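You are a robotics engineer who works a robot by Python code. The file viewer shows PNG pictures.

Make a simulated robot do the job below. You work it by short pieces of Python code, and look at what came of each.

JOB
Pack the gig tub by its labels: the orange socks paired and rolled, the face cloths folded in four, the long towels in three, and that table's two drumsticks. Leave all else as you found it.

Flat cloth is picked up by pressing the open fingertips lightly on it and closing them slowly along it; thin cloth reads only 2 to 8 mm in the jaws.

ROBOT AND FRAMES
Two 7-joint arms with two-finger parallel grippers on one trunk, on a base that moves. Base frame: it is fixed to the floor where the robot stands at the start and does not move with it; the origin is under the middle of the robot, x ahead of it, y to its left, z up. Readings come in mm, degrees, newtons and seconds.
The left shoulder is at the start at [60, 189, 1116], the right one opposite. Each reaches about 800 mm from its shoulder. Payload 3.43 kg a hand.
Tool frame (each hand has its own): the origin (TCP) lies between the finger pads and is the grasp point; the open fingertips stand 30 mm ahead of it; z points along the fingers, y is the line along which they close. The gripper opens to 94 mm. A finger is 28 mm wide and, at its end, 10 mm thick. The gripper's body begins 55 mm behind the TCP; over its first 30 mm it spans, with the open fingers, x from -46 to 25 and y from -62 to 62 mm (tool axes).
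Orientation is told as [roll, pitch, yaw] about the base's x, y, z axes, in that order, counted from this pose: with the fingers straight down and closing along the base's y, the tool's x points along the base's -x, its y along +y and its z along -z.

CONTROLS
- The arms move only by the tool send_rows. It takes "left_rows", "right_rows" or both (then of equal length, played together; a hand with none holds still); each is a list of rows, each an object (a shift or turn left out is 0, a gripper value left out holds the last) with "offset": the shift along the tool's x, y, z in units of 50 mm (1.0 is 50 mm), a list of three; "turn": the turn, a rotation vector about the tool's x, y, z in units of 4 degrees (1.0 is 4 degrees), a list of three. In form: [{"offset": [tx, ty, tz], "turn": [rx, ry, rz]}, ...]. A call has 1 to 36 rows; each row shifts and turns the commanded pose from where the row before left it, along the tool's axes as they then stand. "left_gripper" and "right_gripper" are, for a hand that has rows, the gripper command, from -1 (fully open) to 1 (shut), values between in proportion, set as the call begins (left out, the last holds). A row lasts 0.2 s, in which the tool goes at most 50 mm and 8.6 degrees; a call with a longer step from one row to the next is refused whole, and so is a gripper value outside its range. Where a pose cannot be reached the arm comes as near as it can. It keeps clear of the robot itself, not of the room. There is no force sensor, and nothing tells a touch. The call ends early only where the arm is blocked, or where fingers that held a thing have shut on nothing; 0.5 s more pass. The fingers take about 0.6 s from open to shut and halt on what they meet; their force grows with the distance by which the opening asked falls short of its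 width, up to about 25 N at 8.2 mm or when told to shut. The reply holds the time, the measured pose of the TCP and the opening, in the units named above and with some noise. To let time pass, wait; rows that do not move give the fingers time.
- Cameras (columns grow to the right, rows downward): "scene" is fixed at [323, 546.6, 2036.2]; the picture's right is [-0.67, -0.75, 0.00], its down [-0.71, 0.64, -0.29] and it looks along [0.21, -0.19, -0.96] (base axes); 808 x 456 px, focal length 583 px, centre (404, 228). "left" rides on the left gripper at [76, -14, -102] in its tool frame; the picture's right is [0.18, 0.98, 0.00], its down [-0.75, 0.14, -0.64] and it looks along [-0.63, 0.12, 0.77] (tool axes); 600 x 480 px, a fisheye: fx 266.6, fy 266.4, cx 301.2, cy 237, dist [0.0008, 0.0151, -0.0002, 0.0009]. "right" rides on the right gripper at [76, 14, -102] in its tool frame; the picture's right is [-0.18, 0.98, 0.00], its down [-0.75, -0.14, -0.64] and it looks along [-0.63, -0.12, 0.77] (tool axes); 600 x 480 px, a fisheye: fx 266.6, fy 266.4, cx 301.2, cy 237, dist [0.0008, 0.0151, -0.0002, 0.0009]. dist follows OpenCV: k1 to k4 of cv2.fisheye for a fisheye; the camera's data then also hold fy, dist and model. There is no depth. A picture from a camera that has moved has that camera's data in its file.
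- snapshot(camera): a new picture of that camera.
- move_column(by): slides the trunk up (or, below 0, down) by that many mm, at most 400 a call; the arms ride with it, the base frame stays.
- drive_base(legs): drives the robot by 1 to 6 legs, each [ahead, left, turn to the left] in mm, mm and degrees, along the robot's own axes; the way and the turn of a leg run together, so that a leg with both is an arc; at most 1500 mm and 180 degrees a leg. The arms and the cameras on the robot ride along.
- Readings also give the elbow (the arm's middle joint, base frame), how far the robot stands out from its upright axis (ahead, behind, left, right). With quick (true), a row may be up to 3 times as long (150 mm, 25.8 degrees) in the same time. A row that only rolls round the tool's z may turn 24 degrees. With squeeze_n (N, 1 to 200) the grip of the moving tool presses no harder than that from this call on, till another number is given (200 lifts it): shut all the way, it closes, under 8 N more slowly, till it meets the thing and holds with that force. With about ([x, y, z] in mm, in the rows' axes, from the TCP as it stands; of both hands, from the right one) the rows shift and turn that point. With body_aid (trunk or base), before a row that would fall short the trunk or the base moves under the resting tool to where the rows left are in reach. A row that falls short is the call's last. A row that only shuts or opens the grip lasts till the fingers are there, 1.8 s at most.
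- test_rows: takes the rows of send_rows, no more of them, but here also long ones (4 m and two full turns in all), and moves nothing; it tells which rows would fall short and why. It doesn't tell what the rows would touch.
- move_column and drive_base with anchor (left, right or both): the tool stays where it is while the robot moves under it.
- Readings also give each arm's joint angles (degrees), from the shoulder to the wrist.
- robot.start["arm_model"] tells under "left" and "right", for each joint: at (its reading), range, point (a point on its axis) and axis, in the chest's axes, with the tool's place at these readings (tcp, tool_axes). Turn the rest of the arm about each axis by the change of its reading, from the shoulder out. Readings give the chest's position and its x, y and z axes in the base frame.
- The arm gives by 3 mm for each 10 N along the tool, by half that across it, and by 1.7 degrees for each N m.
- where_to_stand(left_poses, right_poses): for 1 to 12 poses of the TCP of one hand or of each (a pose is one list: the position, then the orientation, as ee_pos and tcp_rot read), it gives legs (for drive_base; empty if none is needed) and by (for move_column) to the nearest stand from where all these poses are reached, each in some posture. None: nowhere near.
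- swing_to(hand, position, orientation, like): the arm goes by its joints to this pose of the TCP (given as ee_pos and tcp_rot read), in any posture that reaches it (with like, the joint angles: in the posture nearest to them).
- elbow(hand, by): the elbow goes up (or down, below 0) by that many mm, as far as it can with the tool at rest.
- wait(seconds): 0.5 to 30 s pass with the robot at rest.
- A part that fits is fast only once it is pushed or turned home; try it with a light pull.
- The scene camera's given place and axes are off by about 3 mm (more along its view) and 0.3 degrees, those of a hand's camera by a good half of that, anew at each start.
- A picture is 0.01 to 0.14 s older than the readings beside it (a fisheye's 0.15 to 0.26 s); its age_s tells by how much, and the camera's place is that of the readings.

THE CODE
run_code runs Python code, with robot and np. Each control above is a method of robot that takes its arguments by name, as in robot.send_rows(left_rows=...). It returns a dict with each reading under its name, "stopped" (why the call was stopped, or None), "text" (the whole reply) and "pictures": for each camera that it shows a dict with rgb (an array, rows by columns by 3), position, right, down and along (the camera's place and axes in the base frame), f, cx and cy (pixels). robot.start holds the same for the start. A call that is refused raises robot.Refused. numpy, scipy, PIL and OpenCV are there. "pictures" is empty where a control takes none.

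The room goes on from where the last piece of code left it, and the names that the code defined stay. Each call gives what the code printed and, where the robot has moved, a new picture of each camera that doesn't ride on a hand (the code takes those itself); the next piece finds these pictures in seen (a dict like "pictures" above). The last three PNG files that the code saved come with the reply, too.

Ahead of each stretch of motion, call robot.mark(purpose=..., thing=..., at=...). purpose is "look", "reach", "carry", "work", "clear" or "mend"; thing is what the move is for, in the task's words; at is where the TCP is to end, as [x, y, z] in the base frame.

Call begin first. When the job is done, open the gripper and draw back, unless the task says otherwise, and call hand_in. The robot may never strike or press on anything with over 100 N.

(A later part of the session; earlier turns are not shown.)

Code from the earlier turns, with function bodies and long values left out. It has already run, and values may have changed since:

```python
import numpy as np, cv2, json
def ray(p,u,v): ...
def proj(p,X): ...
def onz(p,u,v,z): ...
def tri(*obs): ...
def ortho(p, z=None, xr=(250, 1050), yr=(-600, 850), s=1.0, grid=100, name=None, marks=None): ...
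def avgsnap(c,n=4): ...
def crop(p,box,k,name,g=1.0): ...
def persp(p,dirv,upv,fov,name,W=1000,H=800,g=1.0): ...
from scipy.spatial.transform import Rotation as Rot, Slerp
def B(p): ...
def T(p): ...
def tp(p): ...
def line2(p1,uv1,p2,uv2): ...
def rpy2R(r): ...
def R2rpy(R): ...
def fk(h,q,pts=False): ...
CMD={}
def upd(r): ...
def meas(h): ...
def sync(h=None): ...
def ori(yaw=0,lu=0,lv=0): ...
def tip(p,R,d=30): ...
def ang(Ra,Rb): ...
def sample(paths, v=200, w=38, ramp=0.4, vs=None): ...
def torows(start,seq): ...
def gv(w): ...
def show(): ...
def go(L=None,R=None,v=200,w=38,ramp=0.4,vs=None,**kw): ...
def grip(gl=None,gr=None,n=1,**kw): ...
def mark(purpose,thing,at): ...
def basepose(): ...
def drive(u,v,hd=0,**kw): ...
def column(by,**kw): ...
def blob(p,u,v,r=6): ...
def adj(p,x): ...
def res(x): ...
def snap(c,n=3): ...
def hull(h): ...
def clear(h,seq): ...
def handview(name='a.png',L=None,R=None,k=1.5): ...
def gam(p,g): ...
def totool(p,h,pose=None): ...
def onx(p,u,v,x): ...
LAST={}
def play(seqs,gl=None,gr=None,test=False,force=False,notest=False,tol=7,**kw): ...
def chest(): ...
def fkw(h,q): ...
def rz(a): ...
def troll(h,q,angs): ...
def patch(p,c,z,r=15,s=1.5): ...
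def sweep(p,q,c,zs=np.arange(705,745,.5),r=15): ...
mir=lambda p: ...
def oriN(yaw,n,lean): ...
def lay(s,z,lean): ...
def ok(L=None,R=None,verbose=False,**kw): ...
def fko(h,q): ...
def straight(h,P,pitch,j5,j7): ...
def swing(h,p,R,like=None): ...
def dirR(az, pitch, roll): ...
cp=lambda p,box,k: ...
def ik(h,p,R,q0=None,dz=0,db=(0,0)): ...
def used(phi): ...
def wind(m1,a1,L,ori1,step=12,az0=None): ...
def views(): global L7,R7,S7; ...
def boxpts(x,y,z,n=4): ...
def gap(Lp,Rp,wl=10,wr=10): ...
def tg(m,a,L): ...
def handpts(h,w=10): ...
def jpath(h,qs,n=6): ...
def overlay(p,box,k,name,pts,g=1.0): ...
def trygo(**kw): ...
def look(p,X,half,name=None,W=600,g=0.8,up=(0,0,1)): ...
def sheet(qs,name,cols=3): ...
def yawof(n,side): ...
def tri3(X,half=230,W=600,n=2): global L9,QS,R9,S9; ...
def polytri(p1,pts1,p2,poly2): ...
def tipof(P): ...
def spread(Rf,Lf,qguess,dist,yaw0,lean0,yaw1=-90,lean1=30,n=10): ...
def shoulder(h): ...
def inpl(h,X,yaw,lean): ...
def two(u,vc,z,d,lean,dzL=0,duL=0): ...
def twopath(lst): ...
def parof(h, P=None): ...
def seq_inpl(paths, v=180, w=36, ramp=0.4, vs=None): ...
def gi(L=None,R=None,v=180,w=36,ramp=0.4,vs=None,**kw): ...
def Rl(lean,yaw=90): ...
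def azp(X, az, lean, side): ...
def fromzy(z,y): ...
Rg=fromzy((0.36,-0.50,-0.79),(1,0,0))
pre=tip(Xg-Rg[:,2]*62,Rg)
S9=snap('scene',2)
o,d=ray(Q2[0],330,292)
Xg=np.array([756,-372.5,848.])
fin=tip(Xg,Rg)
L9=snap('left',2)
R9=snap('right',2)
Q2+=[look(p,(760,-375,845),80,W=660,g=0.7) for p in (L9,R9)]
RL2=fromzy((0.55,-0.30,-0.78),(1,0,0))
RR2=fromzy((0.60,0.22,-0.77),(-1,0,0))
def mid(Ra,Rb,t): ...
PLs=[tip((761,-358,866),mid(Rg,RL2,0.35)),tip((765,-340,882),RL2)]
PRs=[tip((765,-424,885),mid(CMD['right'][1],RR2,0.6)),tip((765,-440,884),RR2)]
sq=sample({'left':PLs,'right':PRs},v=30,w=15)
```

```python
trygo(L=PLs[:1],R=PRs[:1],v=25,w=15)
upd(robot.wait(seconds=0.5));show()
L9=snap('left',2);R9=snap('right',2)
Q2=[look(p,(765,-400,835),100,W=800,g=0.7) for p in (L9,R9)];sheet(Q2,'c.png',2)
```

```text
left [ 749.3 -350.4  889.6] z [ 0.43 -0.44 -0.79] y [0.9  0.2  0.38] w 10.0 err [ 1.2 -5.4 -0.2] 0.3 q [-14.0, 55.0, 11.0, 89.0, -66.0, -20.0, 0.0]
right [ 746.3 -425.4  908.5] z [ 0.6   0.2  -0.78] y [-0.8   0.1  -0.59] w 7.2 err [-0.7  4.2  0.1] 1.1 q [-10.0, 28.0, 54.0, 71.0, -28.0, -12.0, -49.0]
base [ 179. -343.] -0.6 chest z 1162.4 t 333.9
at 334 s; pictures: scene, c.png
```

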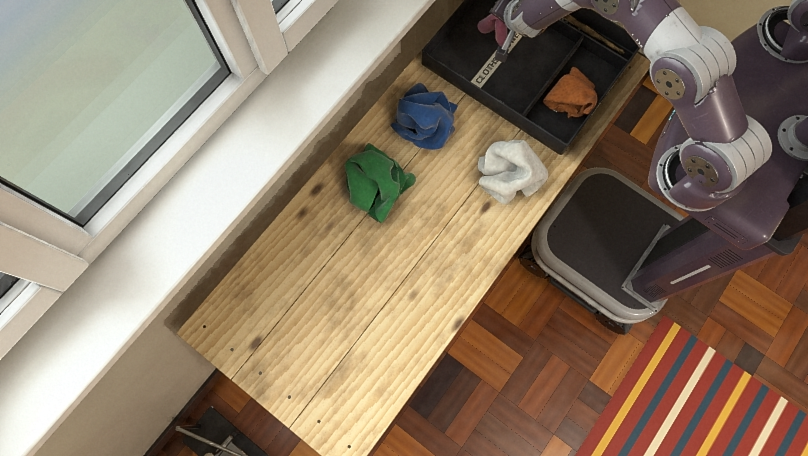

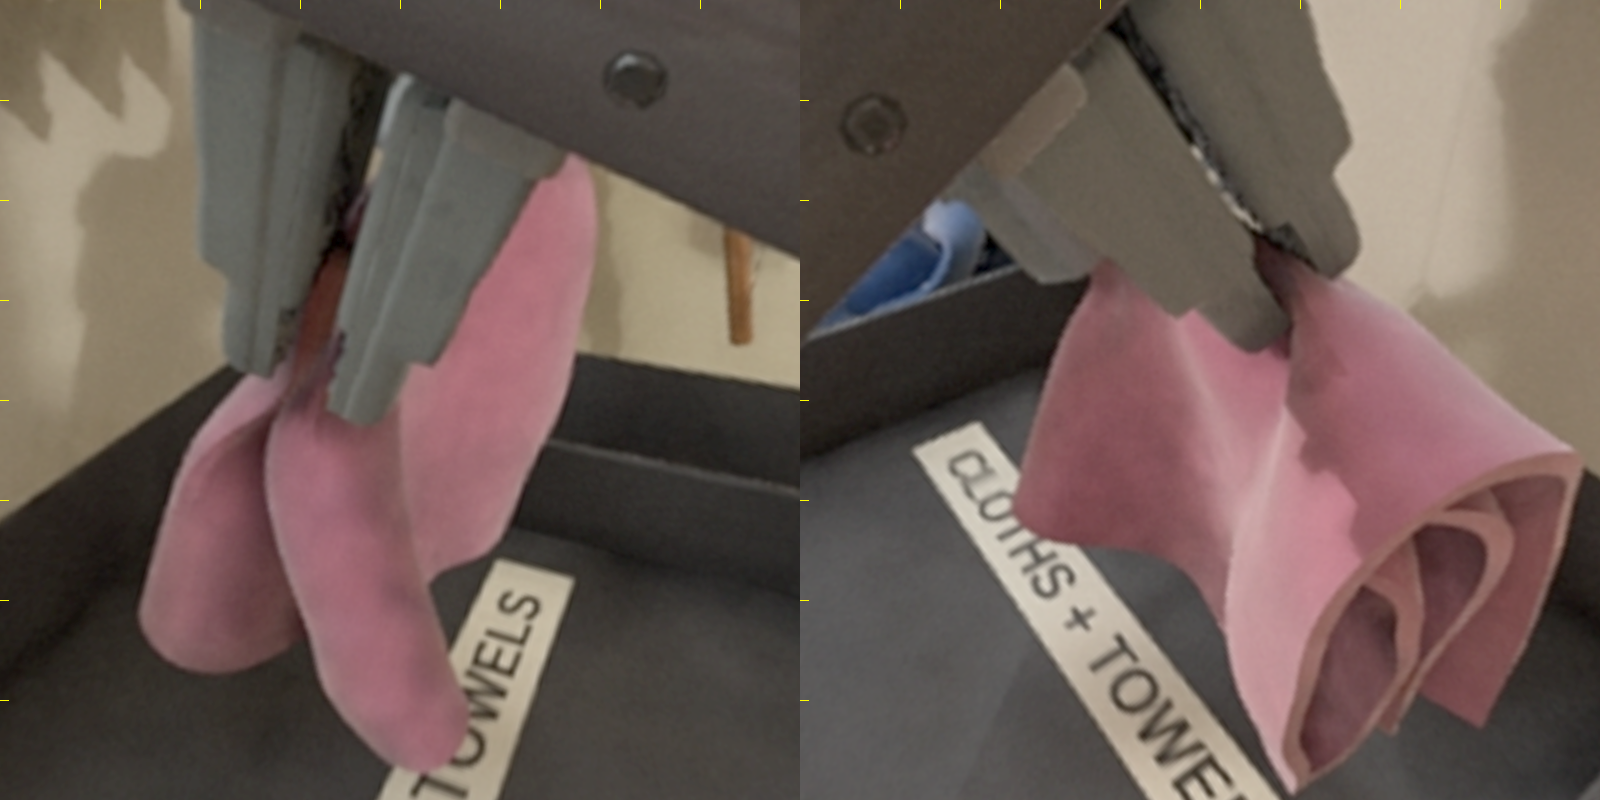

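```python
mark('mend','face cloths',(745,-470,935))
grip(gr=30,squeeze_n=25)
RR3=fromzy((0.50,0.45,-0.74),(-1,0,0))
PLs=[tip((768,-345,890),mid(Rg,RL2,0.7)),tip((775,-330,915),RL2)]
PRs=[tip((748,-440,905),RR2),tip((735,-470,905),RR3)]
trygo(L=PLs,R=PRs,v=70,w=25,gr=50)
upd(robot.wait(seconds=1.5));show()
L9=snap('left',1);R9=snap('right',1);S9=snap('scene',1)
Q2=[look(p,(780,-345,840),120,W=660,g=0.7) for p in (L9,R9,S9)];sheet(Q2,'c.png');handview('a.png',L9,R9)
```

```text
left [ 758.9 -322.   938.4] z [ 0.55 -0.3  -0.78] y [0.84 0.19 0.51] w 9.9 err [ 0.4 -1.   0. ] 0.3 q [-14.0, 41.0, 23.0, 88.0, -42.0, -13.0, -25.0]
right [ 719.9 -484.6  926.7] z [ 0.5   0.45 -0.74] y [-0.86  0.26 -0.43] w 50.2 err [-0.1 -1.1 -0.5] 0.3 q [6.0, 36.0, 31.0, 91.0, -73.0, -32.0, -9.0]
base [ 179. -343.] -0.6 chest z 1162.4 t 340.3
at 340 s; pictures: scene, c.png, a.png
```

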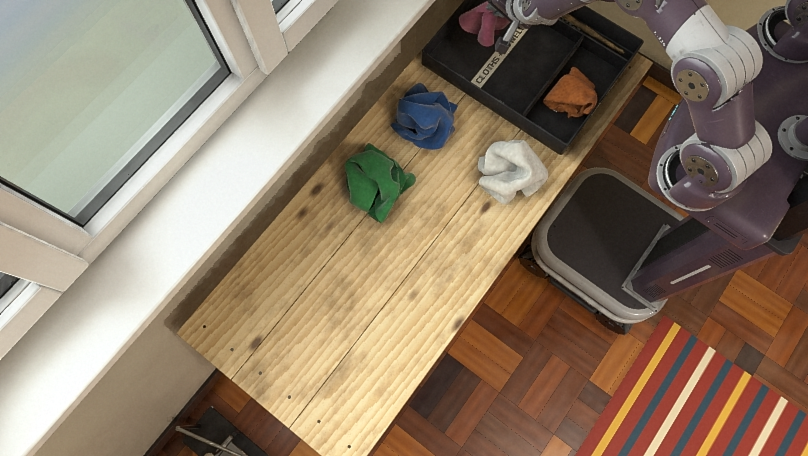

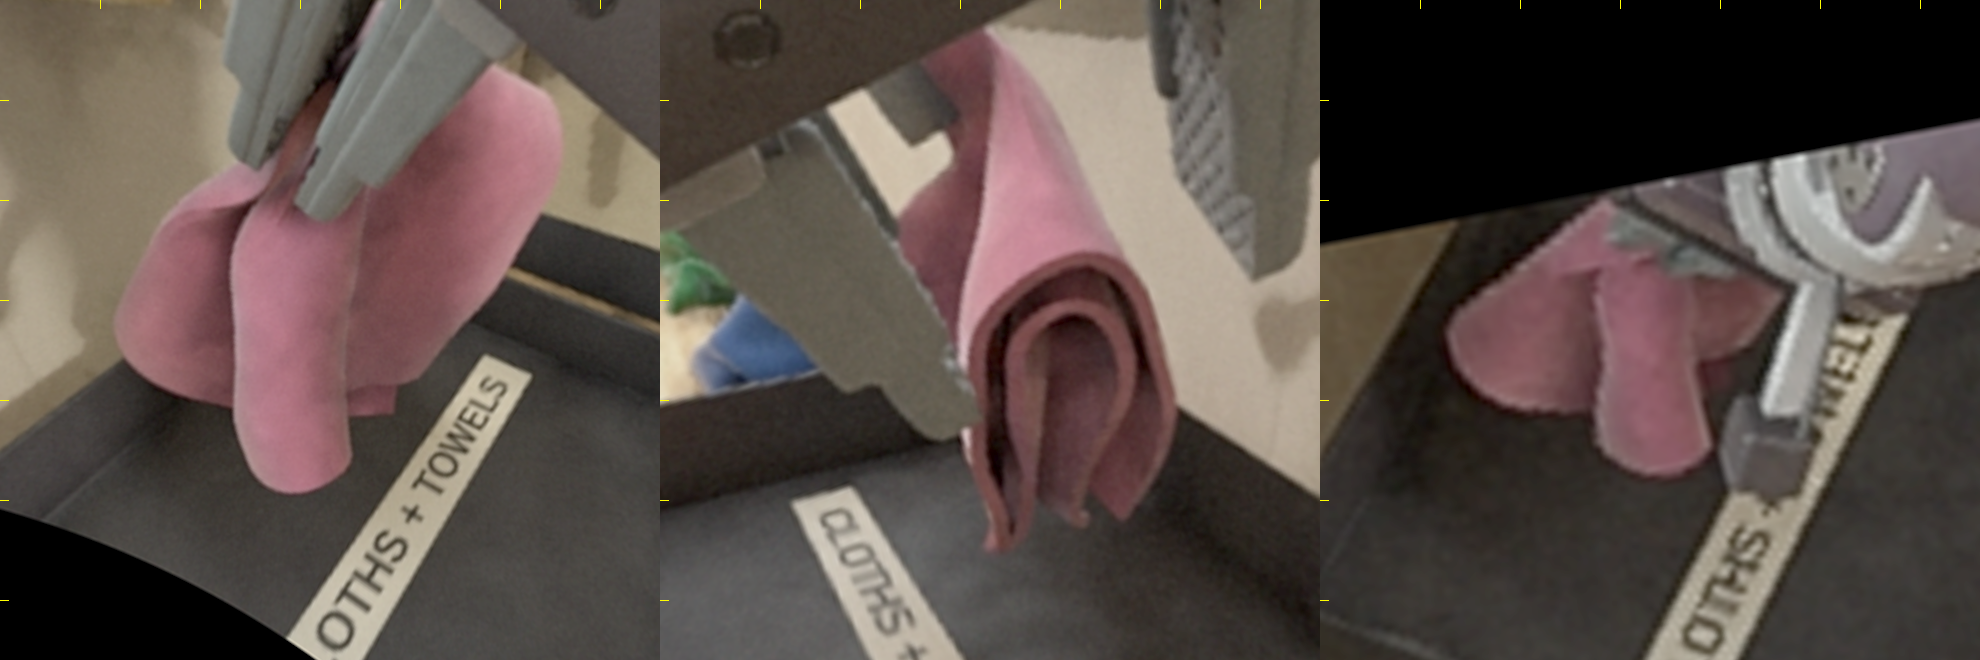

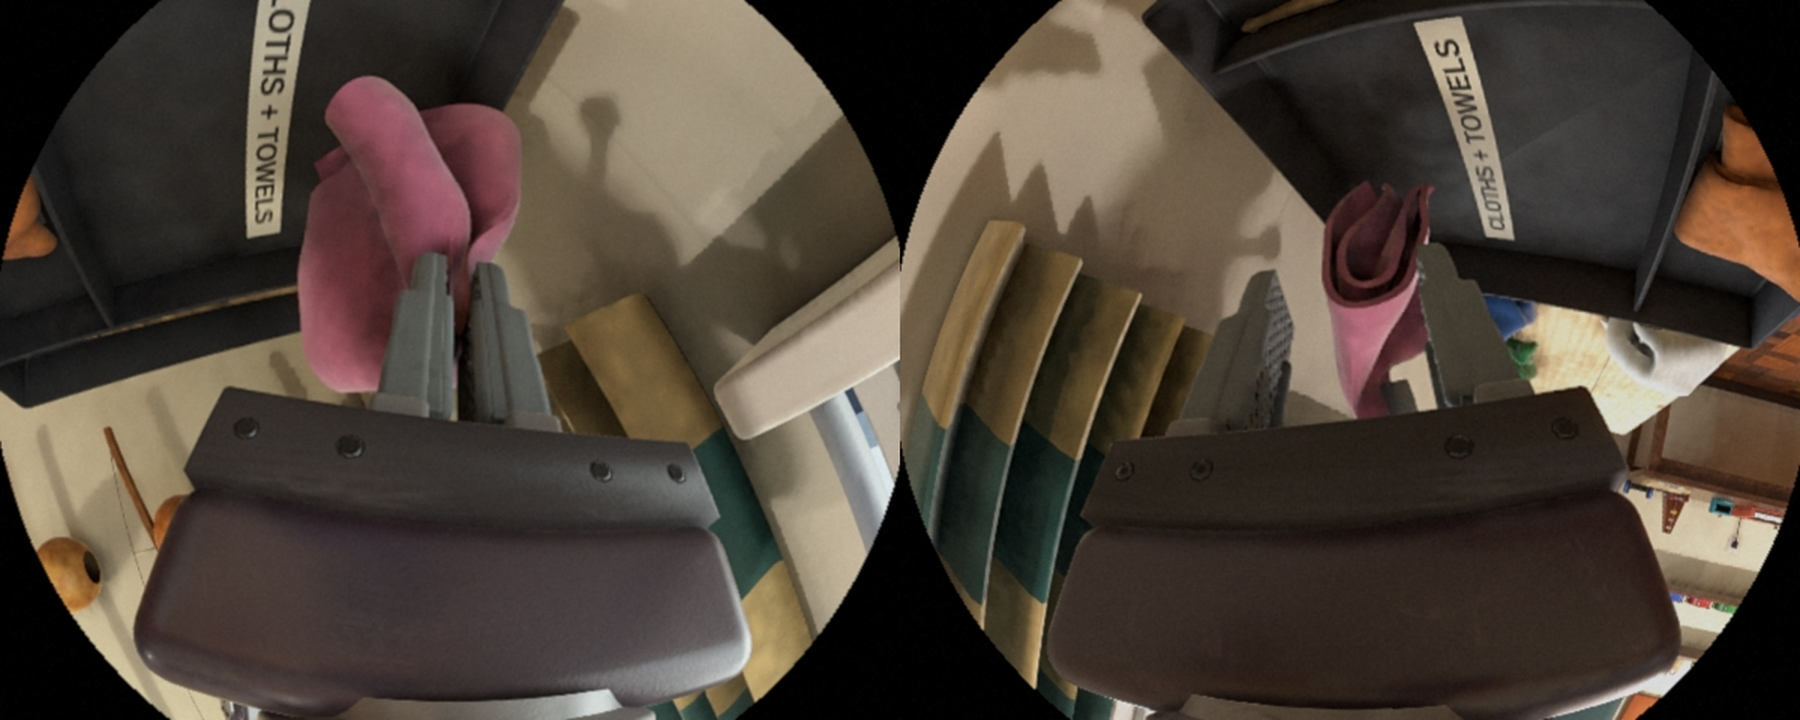

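```python
upd(robot.wait(seconds=1.0))
L9=snap('left',2);R9=snap('right',2)
Q2=[look(p,(770,-400,860),100,W=800,g=0.7) for p in (L9,R9)];sheet(Q2,'c.png',2)
print(tipof(meas('left')),L9['position'],R9['position'])
```

```text
[ 775.37139404 -331.02907878  915.00244172] [ 692.06205253 -222.52095506  984.6       ] [ 655.351979   -593.20806099  956.8       ]
at 341 s; pictures: scene, c.png
```

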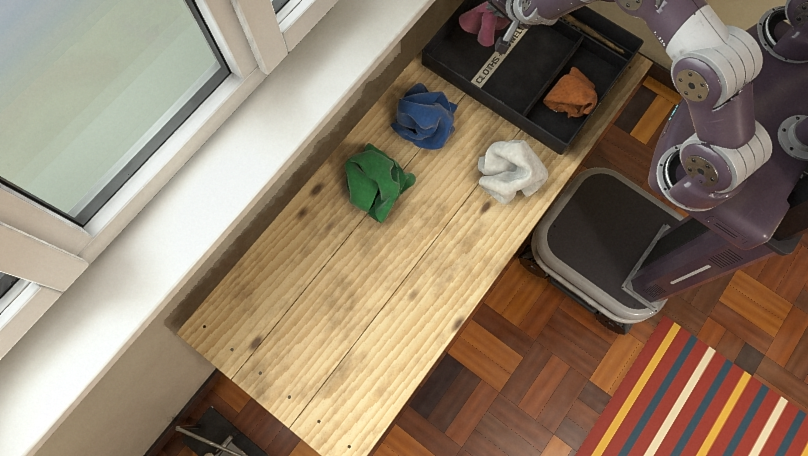

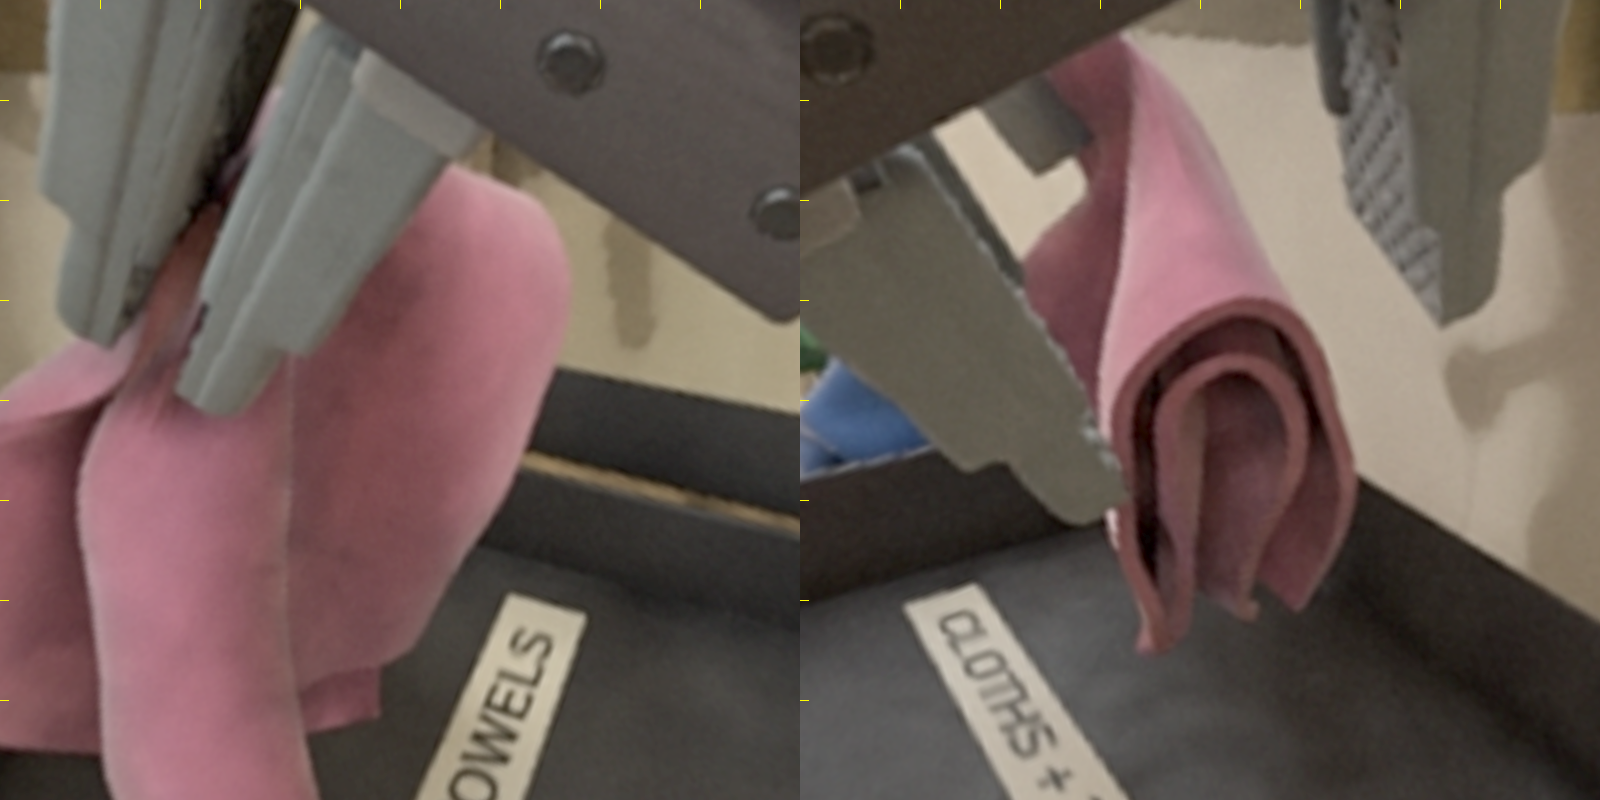

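```python
rightarch=[(345,650),(320,520),(318,430),(345,370),(400,320),(450,302),(490,315),(530,380),(552,470),(535,550),(500,608)]
E=polytri(Q2[0],[(530,195),(560,245),(570,290),(550,370),(510,480),(440,595)],Q2[1],rightarch[:6])
apex=tipof(meas('left'))-meas('left')[1][:,2]*24
o,d=ray(Q2[1],445,303)
for s in range(160,215,10): X=o+d*s;print(X.round(),np.linalg.norm(X-apex).round(),proj(Q2[0],X).round())
```

```text
(530, 195) (array([ 753.4, -445.5,  900.5]), [0.0, 0.0]) [447. 303.]
(560, 245) (array([ 742.2, -437.1,  891.8]), [0.0, 0.0]) [375. 343.]
(570, 290) (array([ 737.2, -431.5,  882.7]), [0.0, 0.0]) [339. 382.]
(550, 370) (array([ 737.6, -420.2,  865.4]), [0.1, 0.1]) [318. 439.]
(510, 480) (array([ 742.6, -409.4,  836.6]), [0.1, 0.1]) [321. 527.]
(440, 595) (array([ 754. , -389.9,  808.5]), [0.0, 0.0]) [330. 573.]
[ 739. -466.  908.] 146.0 [606. 149.]
[ 745. -458.  905.] 138.0 [577. 166.]
[ 750. -450.  902.] 131.0 [549. 184.]
[ 755. -442.  899.] 123.0 [519. 203.]
[ 760. -434.  896.] 117.0 [489. 222.]
[ 766. -426.  893.] 110.0 [458. 241.]
at 341 s; pictures: none, as the robot has not moved
```

```python
Rg2=fromzy((0.33,0.45,-0.83),(-1,0.06,0));Xg=np.array([759,-422,883.])
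pre=tip(Xg-Rg2[:,2]*42,Rg2);fin=tip(Xg,Rg2)
print(gap(CMD['left'],pre,10,60),gap(CMD['left'],fin,10,60))
mark('mend','face cloths',fin[0])
go(R=[pre,fin],vs=[90,60],gr=60)
upd(robot.wait(seconds=0.5));show()
L9=snap('left',1);R9=snap('right',1)
Q2=[look(p,(765,-410,870),100,W=800,g=0.7) for p in (L9,R9)];sheet(Q2,'c.png',2)
```

```text
87 67
left [ 759.  -321.8  938.4] z [ 0.55 -0.3  -0.78] y [0.84 0.19 0.51] w 9.9 err [ 0.5 -0.8  0. ] 0.3 q [-14.0, 41.0, 23.0, 88.0, -42.0, -13.0, -25.0]
right [ 749.7 -436.1  907.4] z [ 0.33  0.45 -0.83] y [-0.94  0.21 -0.26] w 60.2 err [ 0.6 -0.6 -0.5] 0.3 q [-1.0, 52.0, 13.0, 86.0, -104.0, -28.0, 29.0]
base [ 179. -343.] -0.6 chest z 1162.4 t 343.8
at 344 s; pictures: scene, c.png
```

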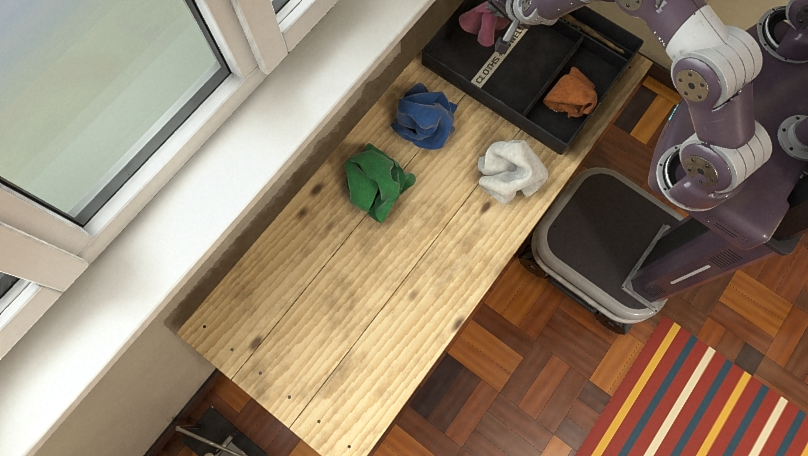

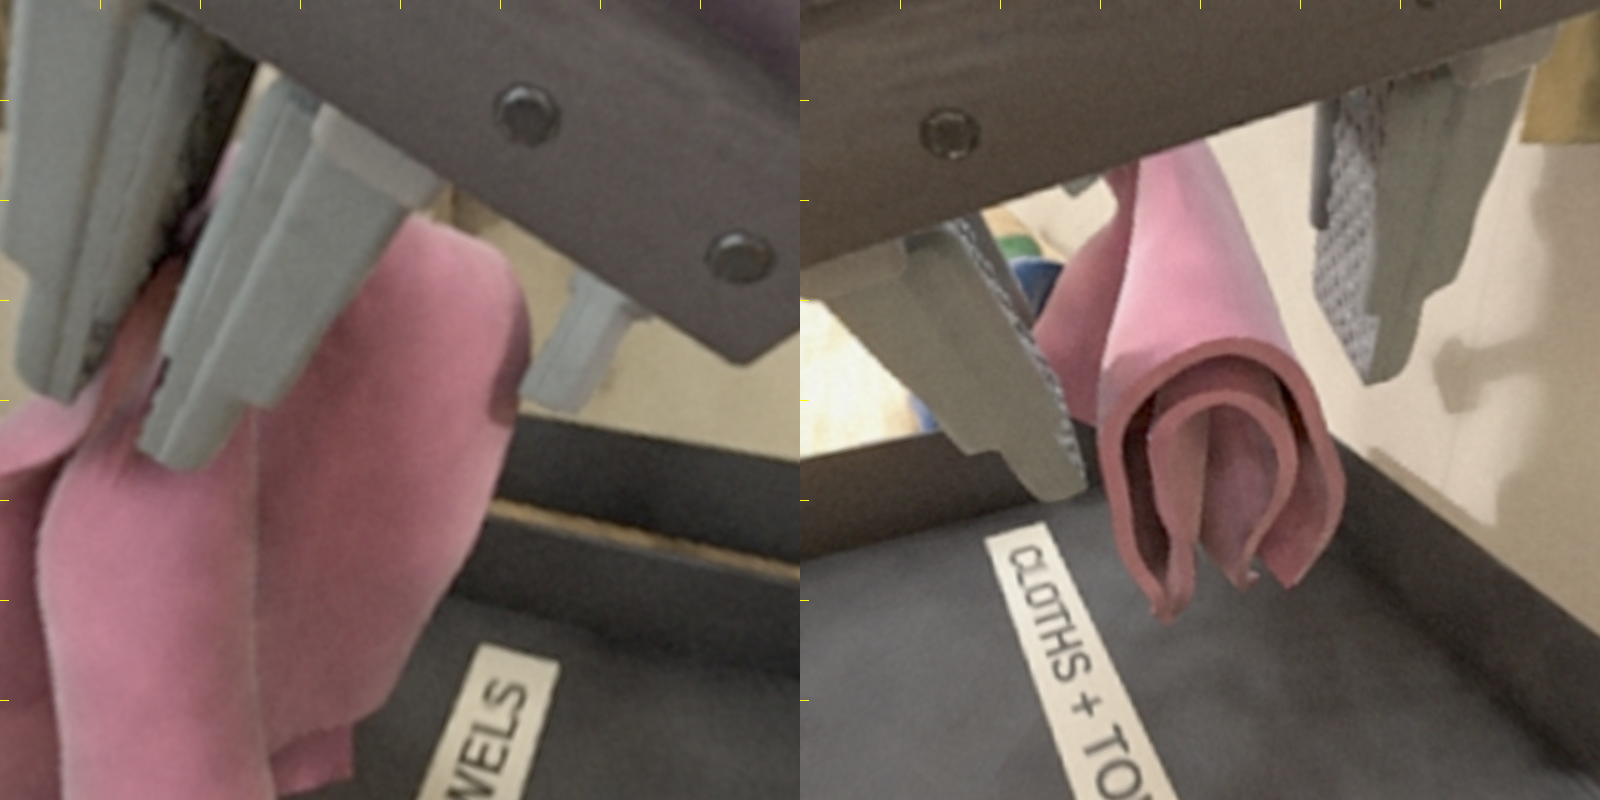

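```python
go(R=[tip(Xg+Rg2[:,2]*5+np.array([1,0,-1]),Rg2)],v=40)
grip(gr=0,squeeze_n=25);upd(robot.wait(seconds=0.5));show()
tl=tipof(meas('left'));tr=tipof(meas('right'));print(tl,tr,np.linalg.norm(tl-tr))
L9=snap('left',1);R9=snap('right',1)
Q2=[look(p,(770,-385,860),110,W=800,g=0.7) for p in (L9,R9)];sheet(Q2,'c.png',2)
```

```text
left [ 758.9 -321.8  938.4] z [ 0.55 -0.3  -0.78] y [0.84 0.19 0.51] w 9.9 err [ 0.4 -0.8  0. ] 0.3 q [-14.0, 41.0, 23.0, 88.0, -42.0, -13.0, -25.0]
right [ 752.4 -434.6  902.9] z [ 0.33  0.45 -0.83] y [-0.94  0.21 -0.26] w 9.9 err [ 0.6 -1.3  0.2] 0.3 q [-1.0, 53.0, 12.0, 85.0, -104.0, -28.0, 30.0]
base [ 179. -343.] -0.6 chest z 1162.4 t 347.1
[ 775.40887031 -330.83262133  915.00244172] [ 762.31154018 -421.01817869  878.04714202] 98.33955962818186
at 347 s; pictures: scene, c.png
```

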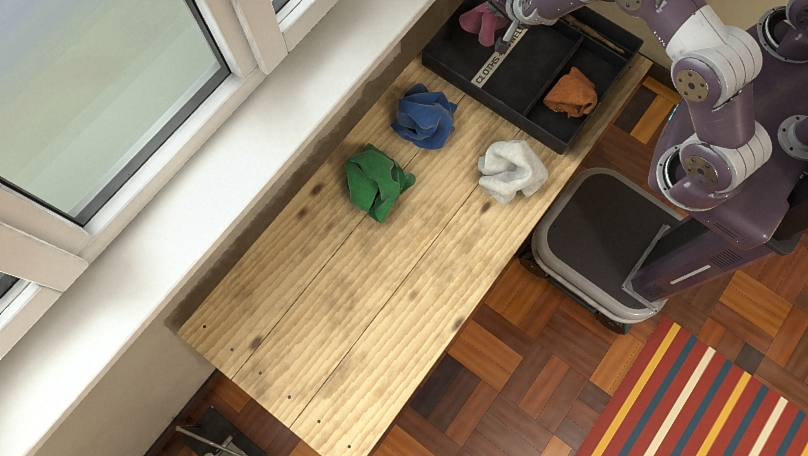

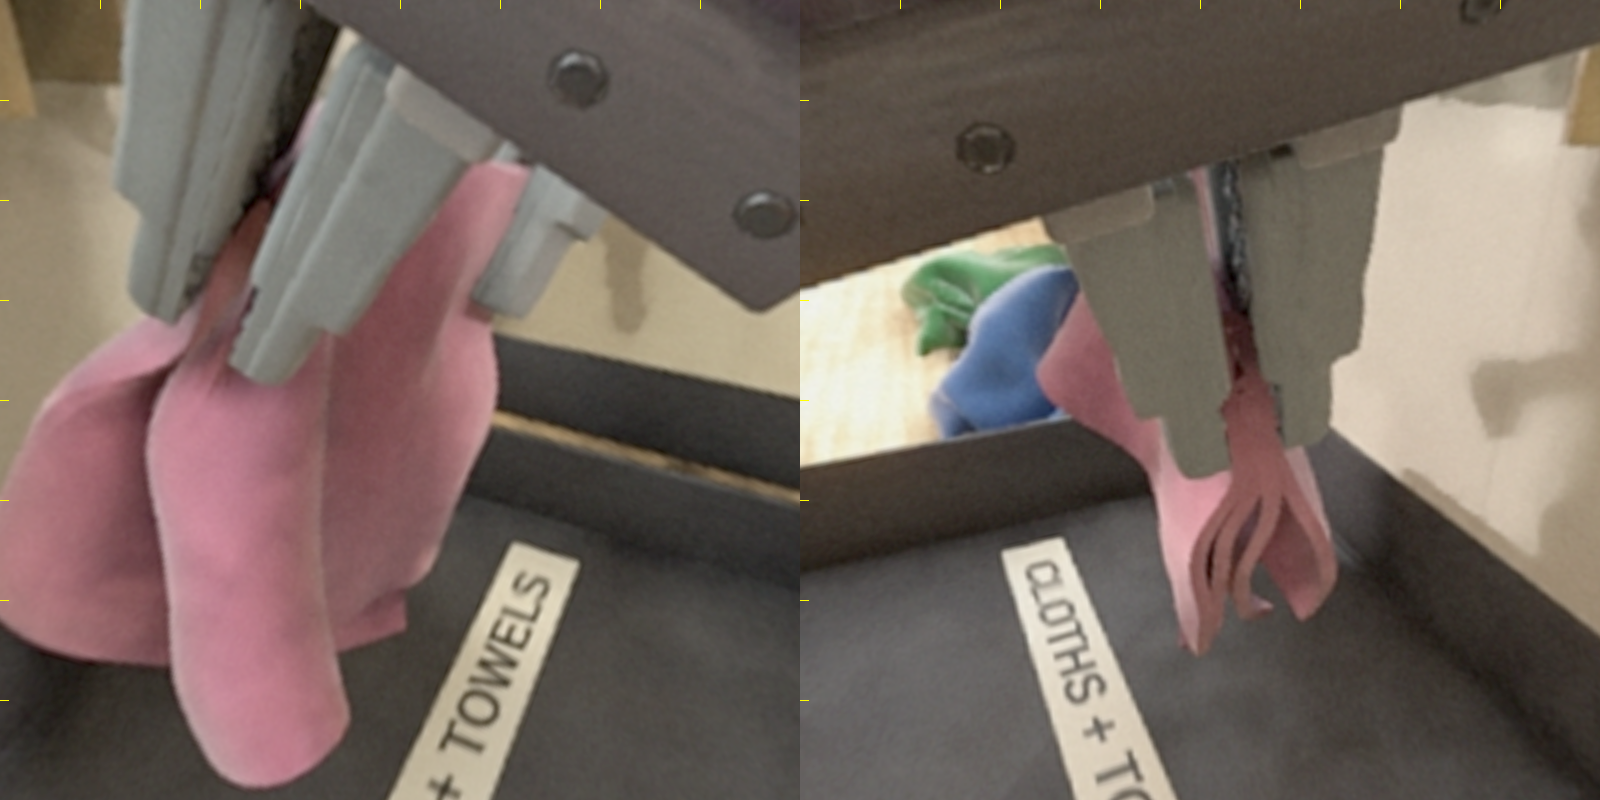

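```python
def pairpose(X,d,lean,toeL=8,toeR=8,dL=0,dR=0):
    # X: middle point between the fingertips; dL,dR: extra depth along the fingers
    out=[]
    for s,toe,dd in ((1,toeL,dL),(-1,toeR,dR)):
        a=np.radians(lean);t=np.radians(toe)
        z=np.array([np.sin(a)*np.cos(t),-s*np.sin(t),-np.cos(a)*np.cos(t)]);y=s*np.array([np.cos(a),0,np.sin(a)])
        Rm=fromzy(z,y);out.append(tip(np.array(X,float)+np.array([0,s*d/2,0])+Rm[:,2]*dd,Rm))
    return out
def pp(lst):
    ps=[pairpose(*a) for a in lst];return dict(L=[p[0] for p in ps],R=[p[1] for p in ps])
A1=[((800,-405,893),102,38,14,12,0,6),((832,-427,880),104,43,10,8,0,9)]
A2=[((835,-427,835),104,44,10,8,0,9),((808,-427,795),104,45,10,8,0,9),((780,-427,760),104,46,10,8,0,9),((762,-427,745),104,48,10,8,0,9)]
for a in A1+A2:
    l,r=pairpose(*a);print(*ik('left',*l),*ik('right',*r),gap(l,r,10,10))
go(**pp(A1+A2),v=80,test=True);
```

```text
[-18.  37.  47.  60. -36.  -4. -40.] 0.0 [ -5.  29.  63.  50. -90. -10.   3.] 0.0 47
[-22.  62.   5.  81.  24. -13. -97.] 0.0 [ -3.  35.  71.  31. -97.  -6.   9.] 0.0 35
[-22.  68.   9.  74.  20. -16. -93.] 0.0 [ -3.  44.  76.  16. -96.  -6.   9.] 0.0 35
[-23.  69.  15.  74.  17. -24. -89.] 0.0 [ -4.  63.  26.  74. -12. -28. -77.] 0.0 35
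[-25.  72.  19.  73.  16. -31. -86.] 0.0 [ -4.  68.  25.  77.  -9. -36. -80.] 0.0 35
[-26.  73.  22.  74.  17. -37. -85.] 0.0 [ -4.  70.  26.  79.  -8. -43. -82.] 0.0 35
left rows 19 clear sill,table (33, 30)
right rows 19 clear sill,table (30, 25)
every row is in reach
at 347 s; pictures: scene
```

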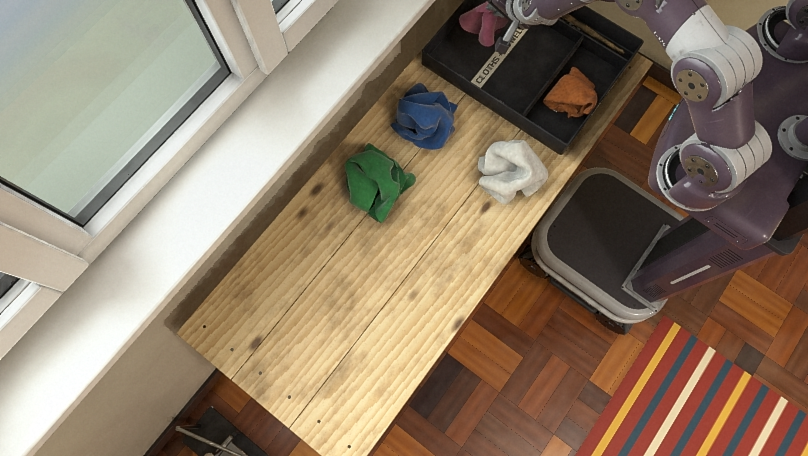

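```python
Q3=[look(p,(860,-560,940),200,W=800,g=0.7) for p in (L9,R9)];sheet(Q3,'c.png',2)
```

```text
at 347 s; pictures: c.png
```

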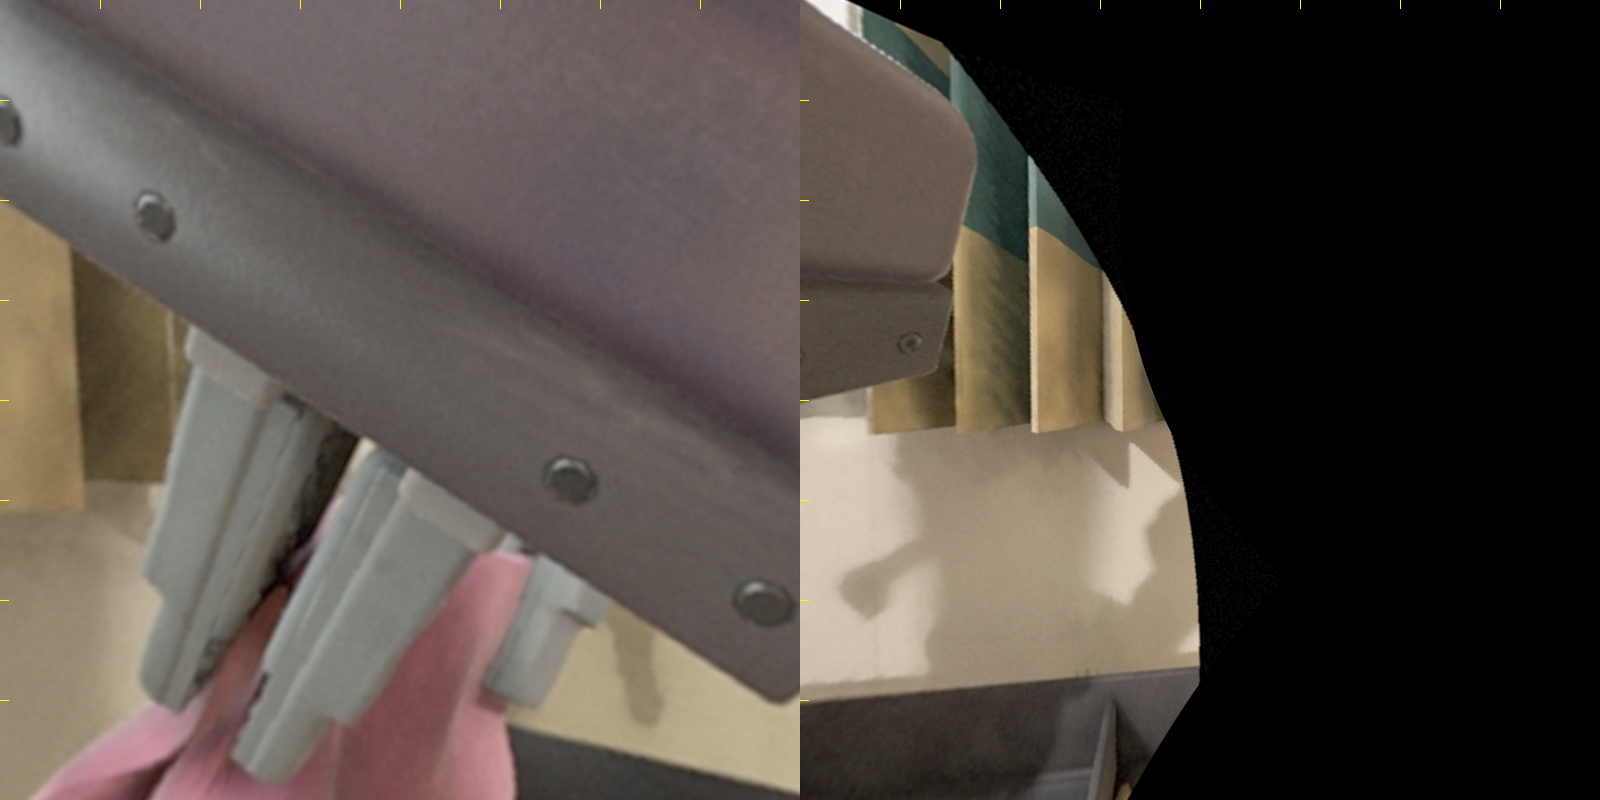

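```python
print(tri((Q3[0],83,510),(Q3[1],72,433)))
print(tri((Q3[0],83,510),(Q3[1],160,433)))
for x in (72,158,236,322): 
    o,d=ray(Q3[1],x,432);print(x,[ (o+d*(u-o[0])/d[0]).round() for u in (800,830,860)])
```

```text
(array([ 885.6, -387.1,  922.1]), [0.0, 0.0])
(array([ 915.2, -412.1,  915.1]), [2.5, 2.5])
72 [array([ 800., -460.,  933.]), array([ 830., -435.,  930.]), array([ 860., -409.,  926.])]
158 [array([ 800., -483.,  933.]), array([ 830., -465.,  929.]), array([ 860., -446.,  925.])]
236 [array([ 800., -505.,  933.]), array([ 830., -493.,  929.]), array([ 860., -481.,  925.])]
322 [array([ 800., -531.,  933.]), array([ 830., -526.,  928.]), array([ 860., -522.,  924.])]
at 347 s; pictures: none, as the robot has not moved
```

```python
mark('carry','face cloths',pairpose(*A1[-1])[1][0])
trygo(**pp(A1),v=80,w=25)
upd(robot.wait(seconds=1.0));show()
L9=snap('left',1);R9=snap('right',1)
Q2=[look(p,(840,-427,820),120,W=800,g=0.7) for p in (L9,R9)];sheet(Q2,'c.png',2)
```

```text
left [ 811.6 -370.7  901.6] z [ 0.67 -0.17 -0.72] y [0.73 0.   0.68] w 9.8 err [-0.2 -1.  -0. ] 0.2 q [-22.0, 52.0, 28.0, 65.0, 33.0, -11.0, -106.0]
right [ 817.7 -483.2  894.5] z [ 0.67  0.14 -0.72] y [-0.73  0.   -0.68] w 9.8 err [-0.1 -1.3 -0.7] 0.2 q [-3.0, 37.0, 61.0, 44.0, -54.0, -8.0, -34.0]
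base [ 179. -343.] -0.6 chest z 1162.4 t 351.7
at 352 s; pictures: scene, c.png
```

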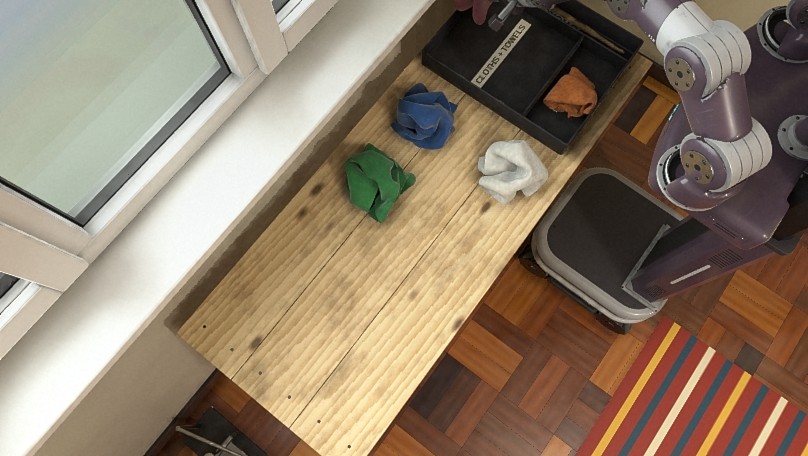

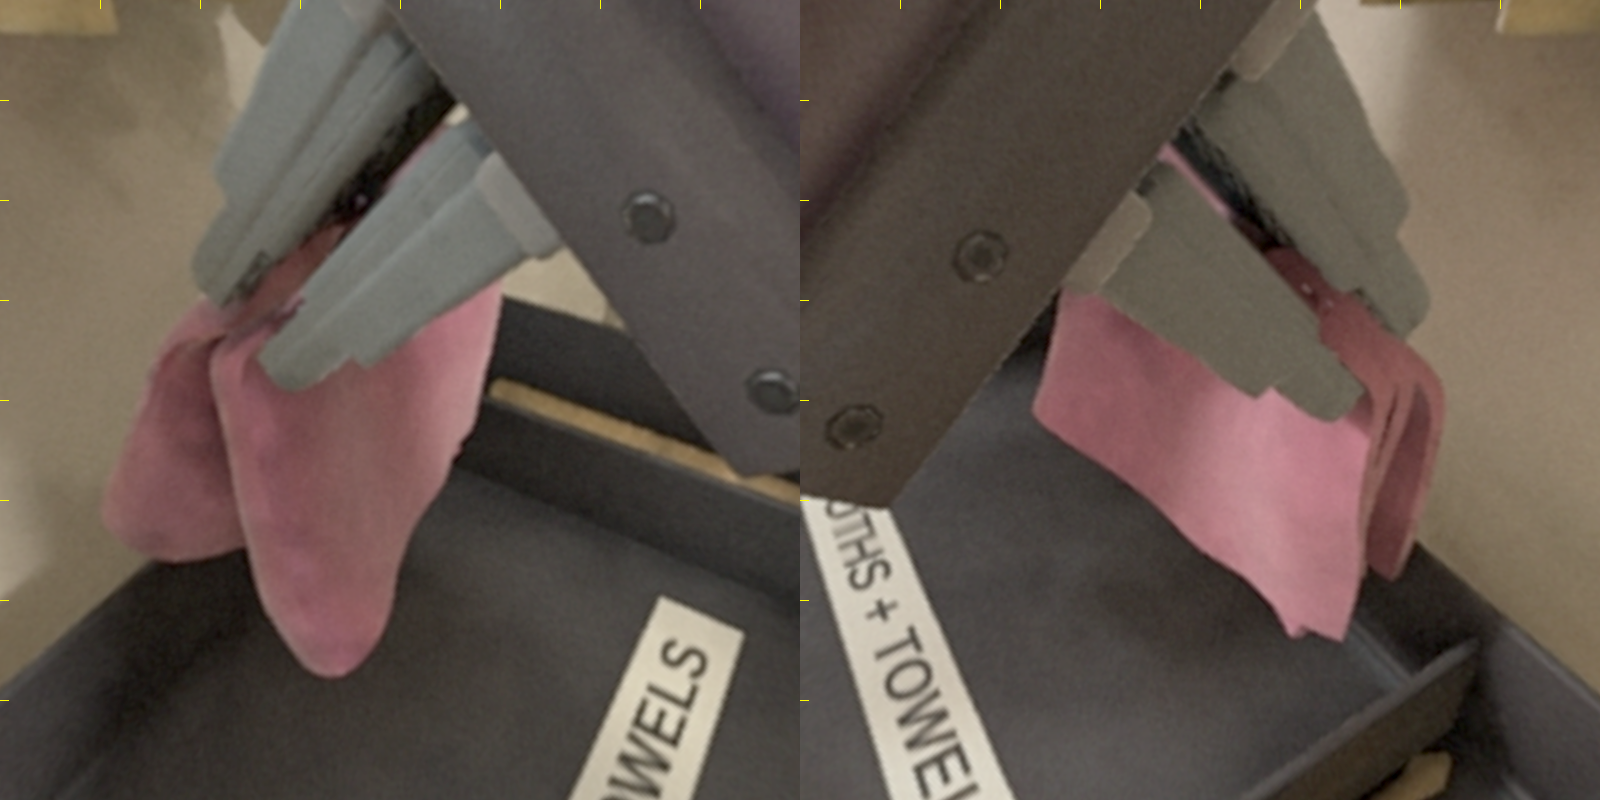

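```python
print('near L',tri((Q2[0],335,672),(Q2[1],234,412)))
print('near R',tri((Q2[0],460,455),(Q2[1],540,638)))
for z in (770,780,790): print(z,onz(Q2[0],115,535,z).round(),onz(Q2[1],592,577,z).round())
print('rim',onz(Q2[0],150,565,779),onz(Q2[0],0,685,779),onz(Q2[1],620,545,779),onz(Q2[1],795,700,779))
print('div',onz(Q2[1],672,642,765),onz(Q2[1],470,790,765))
```

```text
near L (array([ 812.5, -359.6,  785.7]), [3.2, 3.2])
near R (array([ 851.3, -482.9,  755.1]), [4.6, 4.6])
770 [ 914. -368.  770.] [ 877. -481.  770.]
780 [ 905. -363.  780.] [ 869. -486.  780.]
790 [ 896. -358.  790.] [ 862. -491.  790.]
rim [ 887.61976711 -361.5003701   779.        ] [ 889.58257162 -312.49079258  779.        ] [ 886.5695926  -481.17532737  779.        ] [ 885.3564281  -542.15378322  779.        ]
div [ 882.91120943 -508.71395972  765.        ] [ 807.04877715 -510.60765679  765.        ]
at 352 s; pictures: none, as the robot has not moved
```

```python
TUB={'left':((460,891),(-224,-218),779),'right':((460,891),(-578,-572),779),'near':((460,466),(-578,-218),779),'far':((886,891),(-578,-218),779),'sockdiv':((587,594),(-510,-222),766),'stickdiv':((462,888),(-514,-508),766),'floor':((460,891),(-578,-218),722),'curtain':((883,930),(-750,-385),None)}
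def tubclear(h,seq,w=10):
    best={}
    for p,Rm in seq:
        X=p+handpts(h,w)@Rm.T
        for k,(ur,vr,zt) in TUB.items():
            du=np.maximum(0,np.maximum(ur[0]-X[:,0],X[:,0]-ur[1]));dv=np.maximum(0,np.maximum(vr[0]-X[:,1],X[:,1]-vr[1]))
            dz=np.maximum(0,X[:,2]-zt) if zt else np.maximum(0,920-X[:,2])
            best[k]=min(best.get(k,1e9),np.sqrt(du**2+dv**2+dz**2).min())
    return {k:round(v) for k,v in best.items() if v<25}
def chk(L,R,w=10,**kw):
    sq=sample({'left':L,'right':R},**kw)
    print('L',tubclear('left',sq['left'],w),'R',tubclear('right',sq['right'],w),'gap',min(gap(a,b,w,w) for a,b in zip(sq['left'],sq['right'])),'reach',ok(L,R,verbose=True,**kw))
A2=[((826,-424,832),104,42,11,7,0,9),((792,-424,797),104,40,12,6,0,9),((748,-424,762),104,38,13,5,0,9),((718,-424,746),104,36,13,4,0,8)]
A3=[((740,-424,742),104,36,13,4,0,8),((768,-424,742),104,36,13,4,0,8)]
chk(**pp(A2+A3),v=80)
```

```text
L {'floor': 6} R {'stickdiv': 2, 'floor': 2} gap 34 reach True
at 352 s; pictures: scene
```

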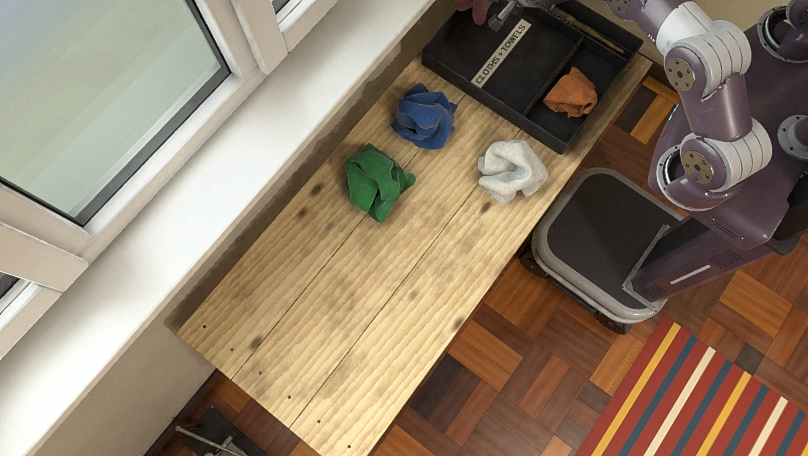

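```python
A2=[((826,-424,832),104,41,12,5,0,9),((792,-424,797),104,38,14,3,0,9),((748,-424,762),104,35,16,1,0,9),((720,-424,747),104,32,16,0,0,8)]
A3=[((740,-424,743),104,32,16,0,0,8),((768,-424,743),104,32,16,0,0,8)]
chk(**pp(A2+A3),v=80)
mark('carry','face cloths',pairpose(*A2[-1])[1][0])
trygo(**pp(A2),v=80,w=25)
upd(robot.wait(seconds=0.5));show()
L9=snap('left',2);R9=snap('right',2);S9=snap('scene',4)
Q2=[look(p,(780,-427,740),120,W=660,g=0.7) for p in (L9,R9,S9)];sheet(Q2,'c.png')
```

```text
L {'floor': 8} R {'stickdiv': 12, 'floor': 4} gap 32 reach True
left [ 705.5 -363.8  771.5] z [ 0.51 -0.27 -0.82] y [ 0.85 -0.    0.53] w 9.8 err [ 0.8 -0.1  0. ] 0.2 q [-22.0, 52.0, 53.0, 55.0, -11.0, -16.0, -60.0]
right [ 709.1 -476.7  766.9] z [ 0.53  0.   -0.85] y [-0.85 -0.   -0.53] w 9.9 err [ 0.8 -0.7  1.2] 0.2 q [-9.0, 39.0, 94.0, 14.0, -78.0, 5.0, -5.0]
base [ 179. -343.] -0.6 chest z 1159.0 t 355.6
at 356 s; pictures: scene, c.png
```

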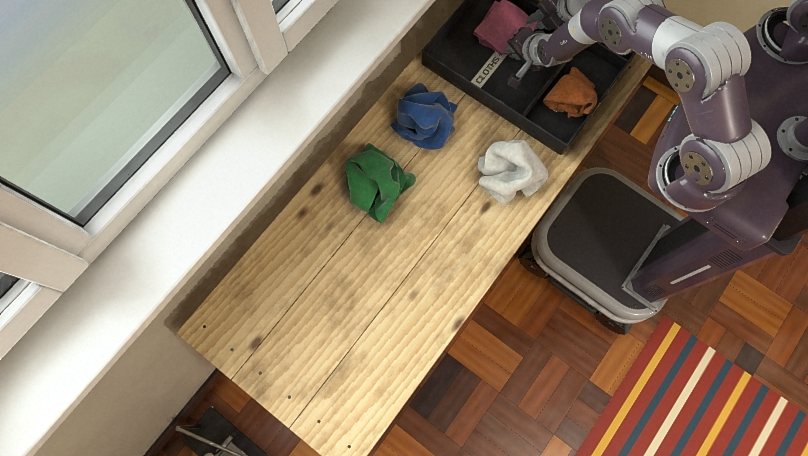

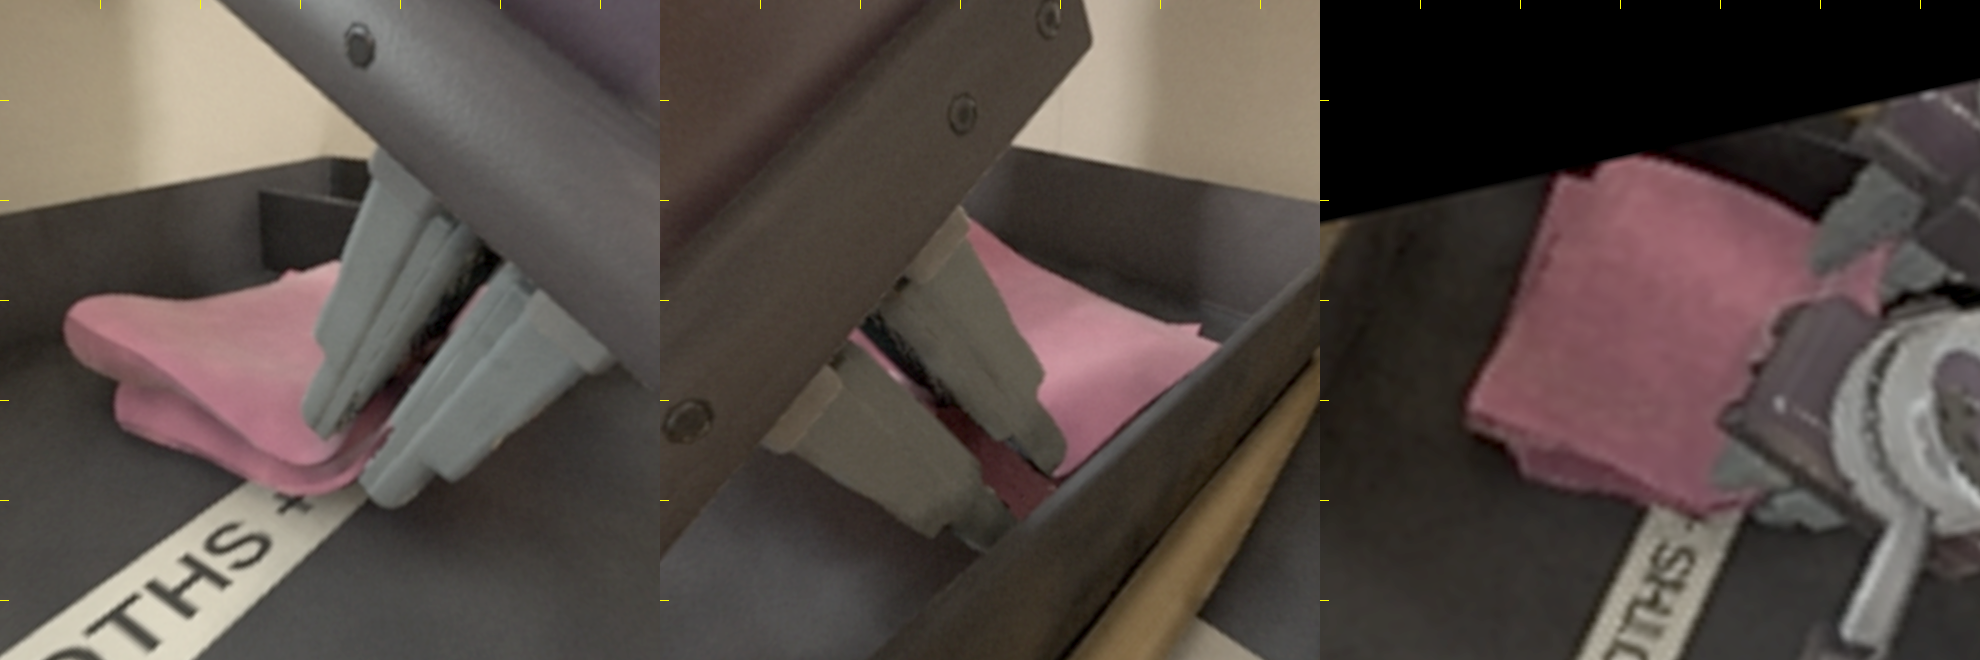

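```python
print(tri((Q2[0],68,325),(Q2[2],148,408)),tri((Q2[0],117,410),(Q2[2],203,475)),tri((Q2[0],288,270),(Q2[1],540,325)))
o=ortho(gam(S9,0.7),z=740,xr=(680,900),yr=(-540,-300),s=4,grid=20,name='b.png')
```

```text
(array([ 822.4, -354.9,  757.6]), [3.3, 3.3]) (array([ 799. , -350.9,  736.7]), [1.5, 1.5]) (array([ 844.6, -477.9,  736. ]), [0.8, 0.8])
at 356 s; pictures: b.png
```

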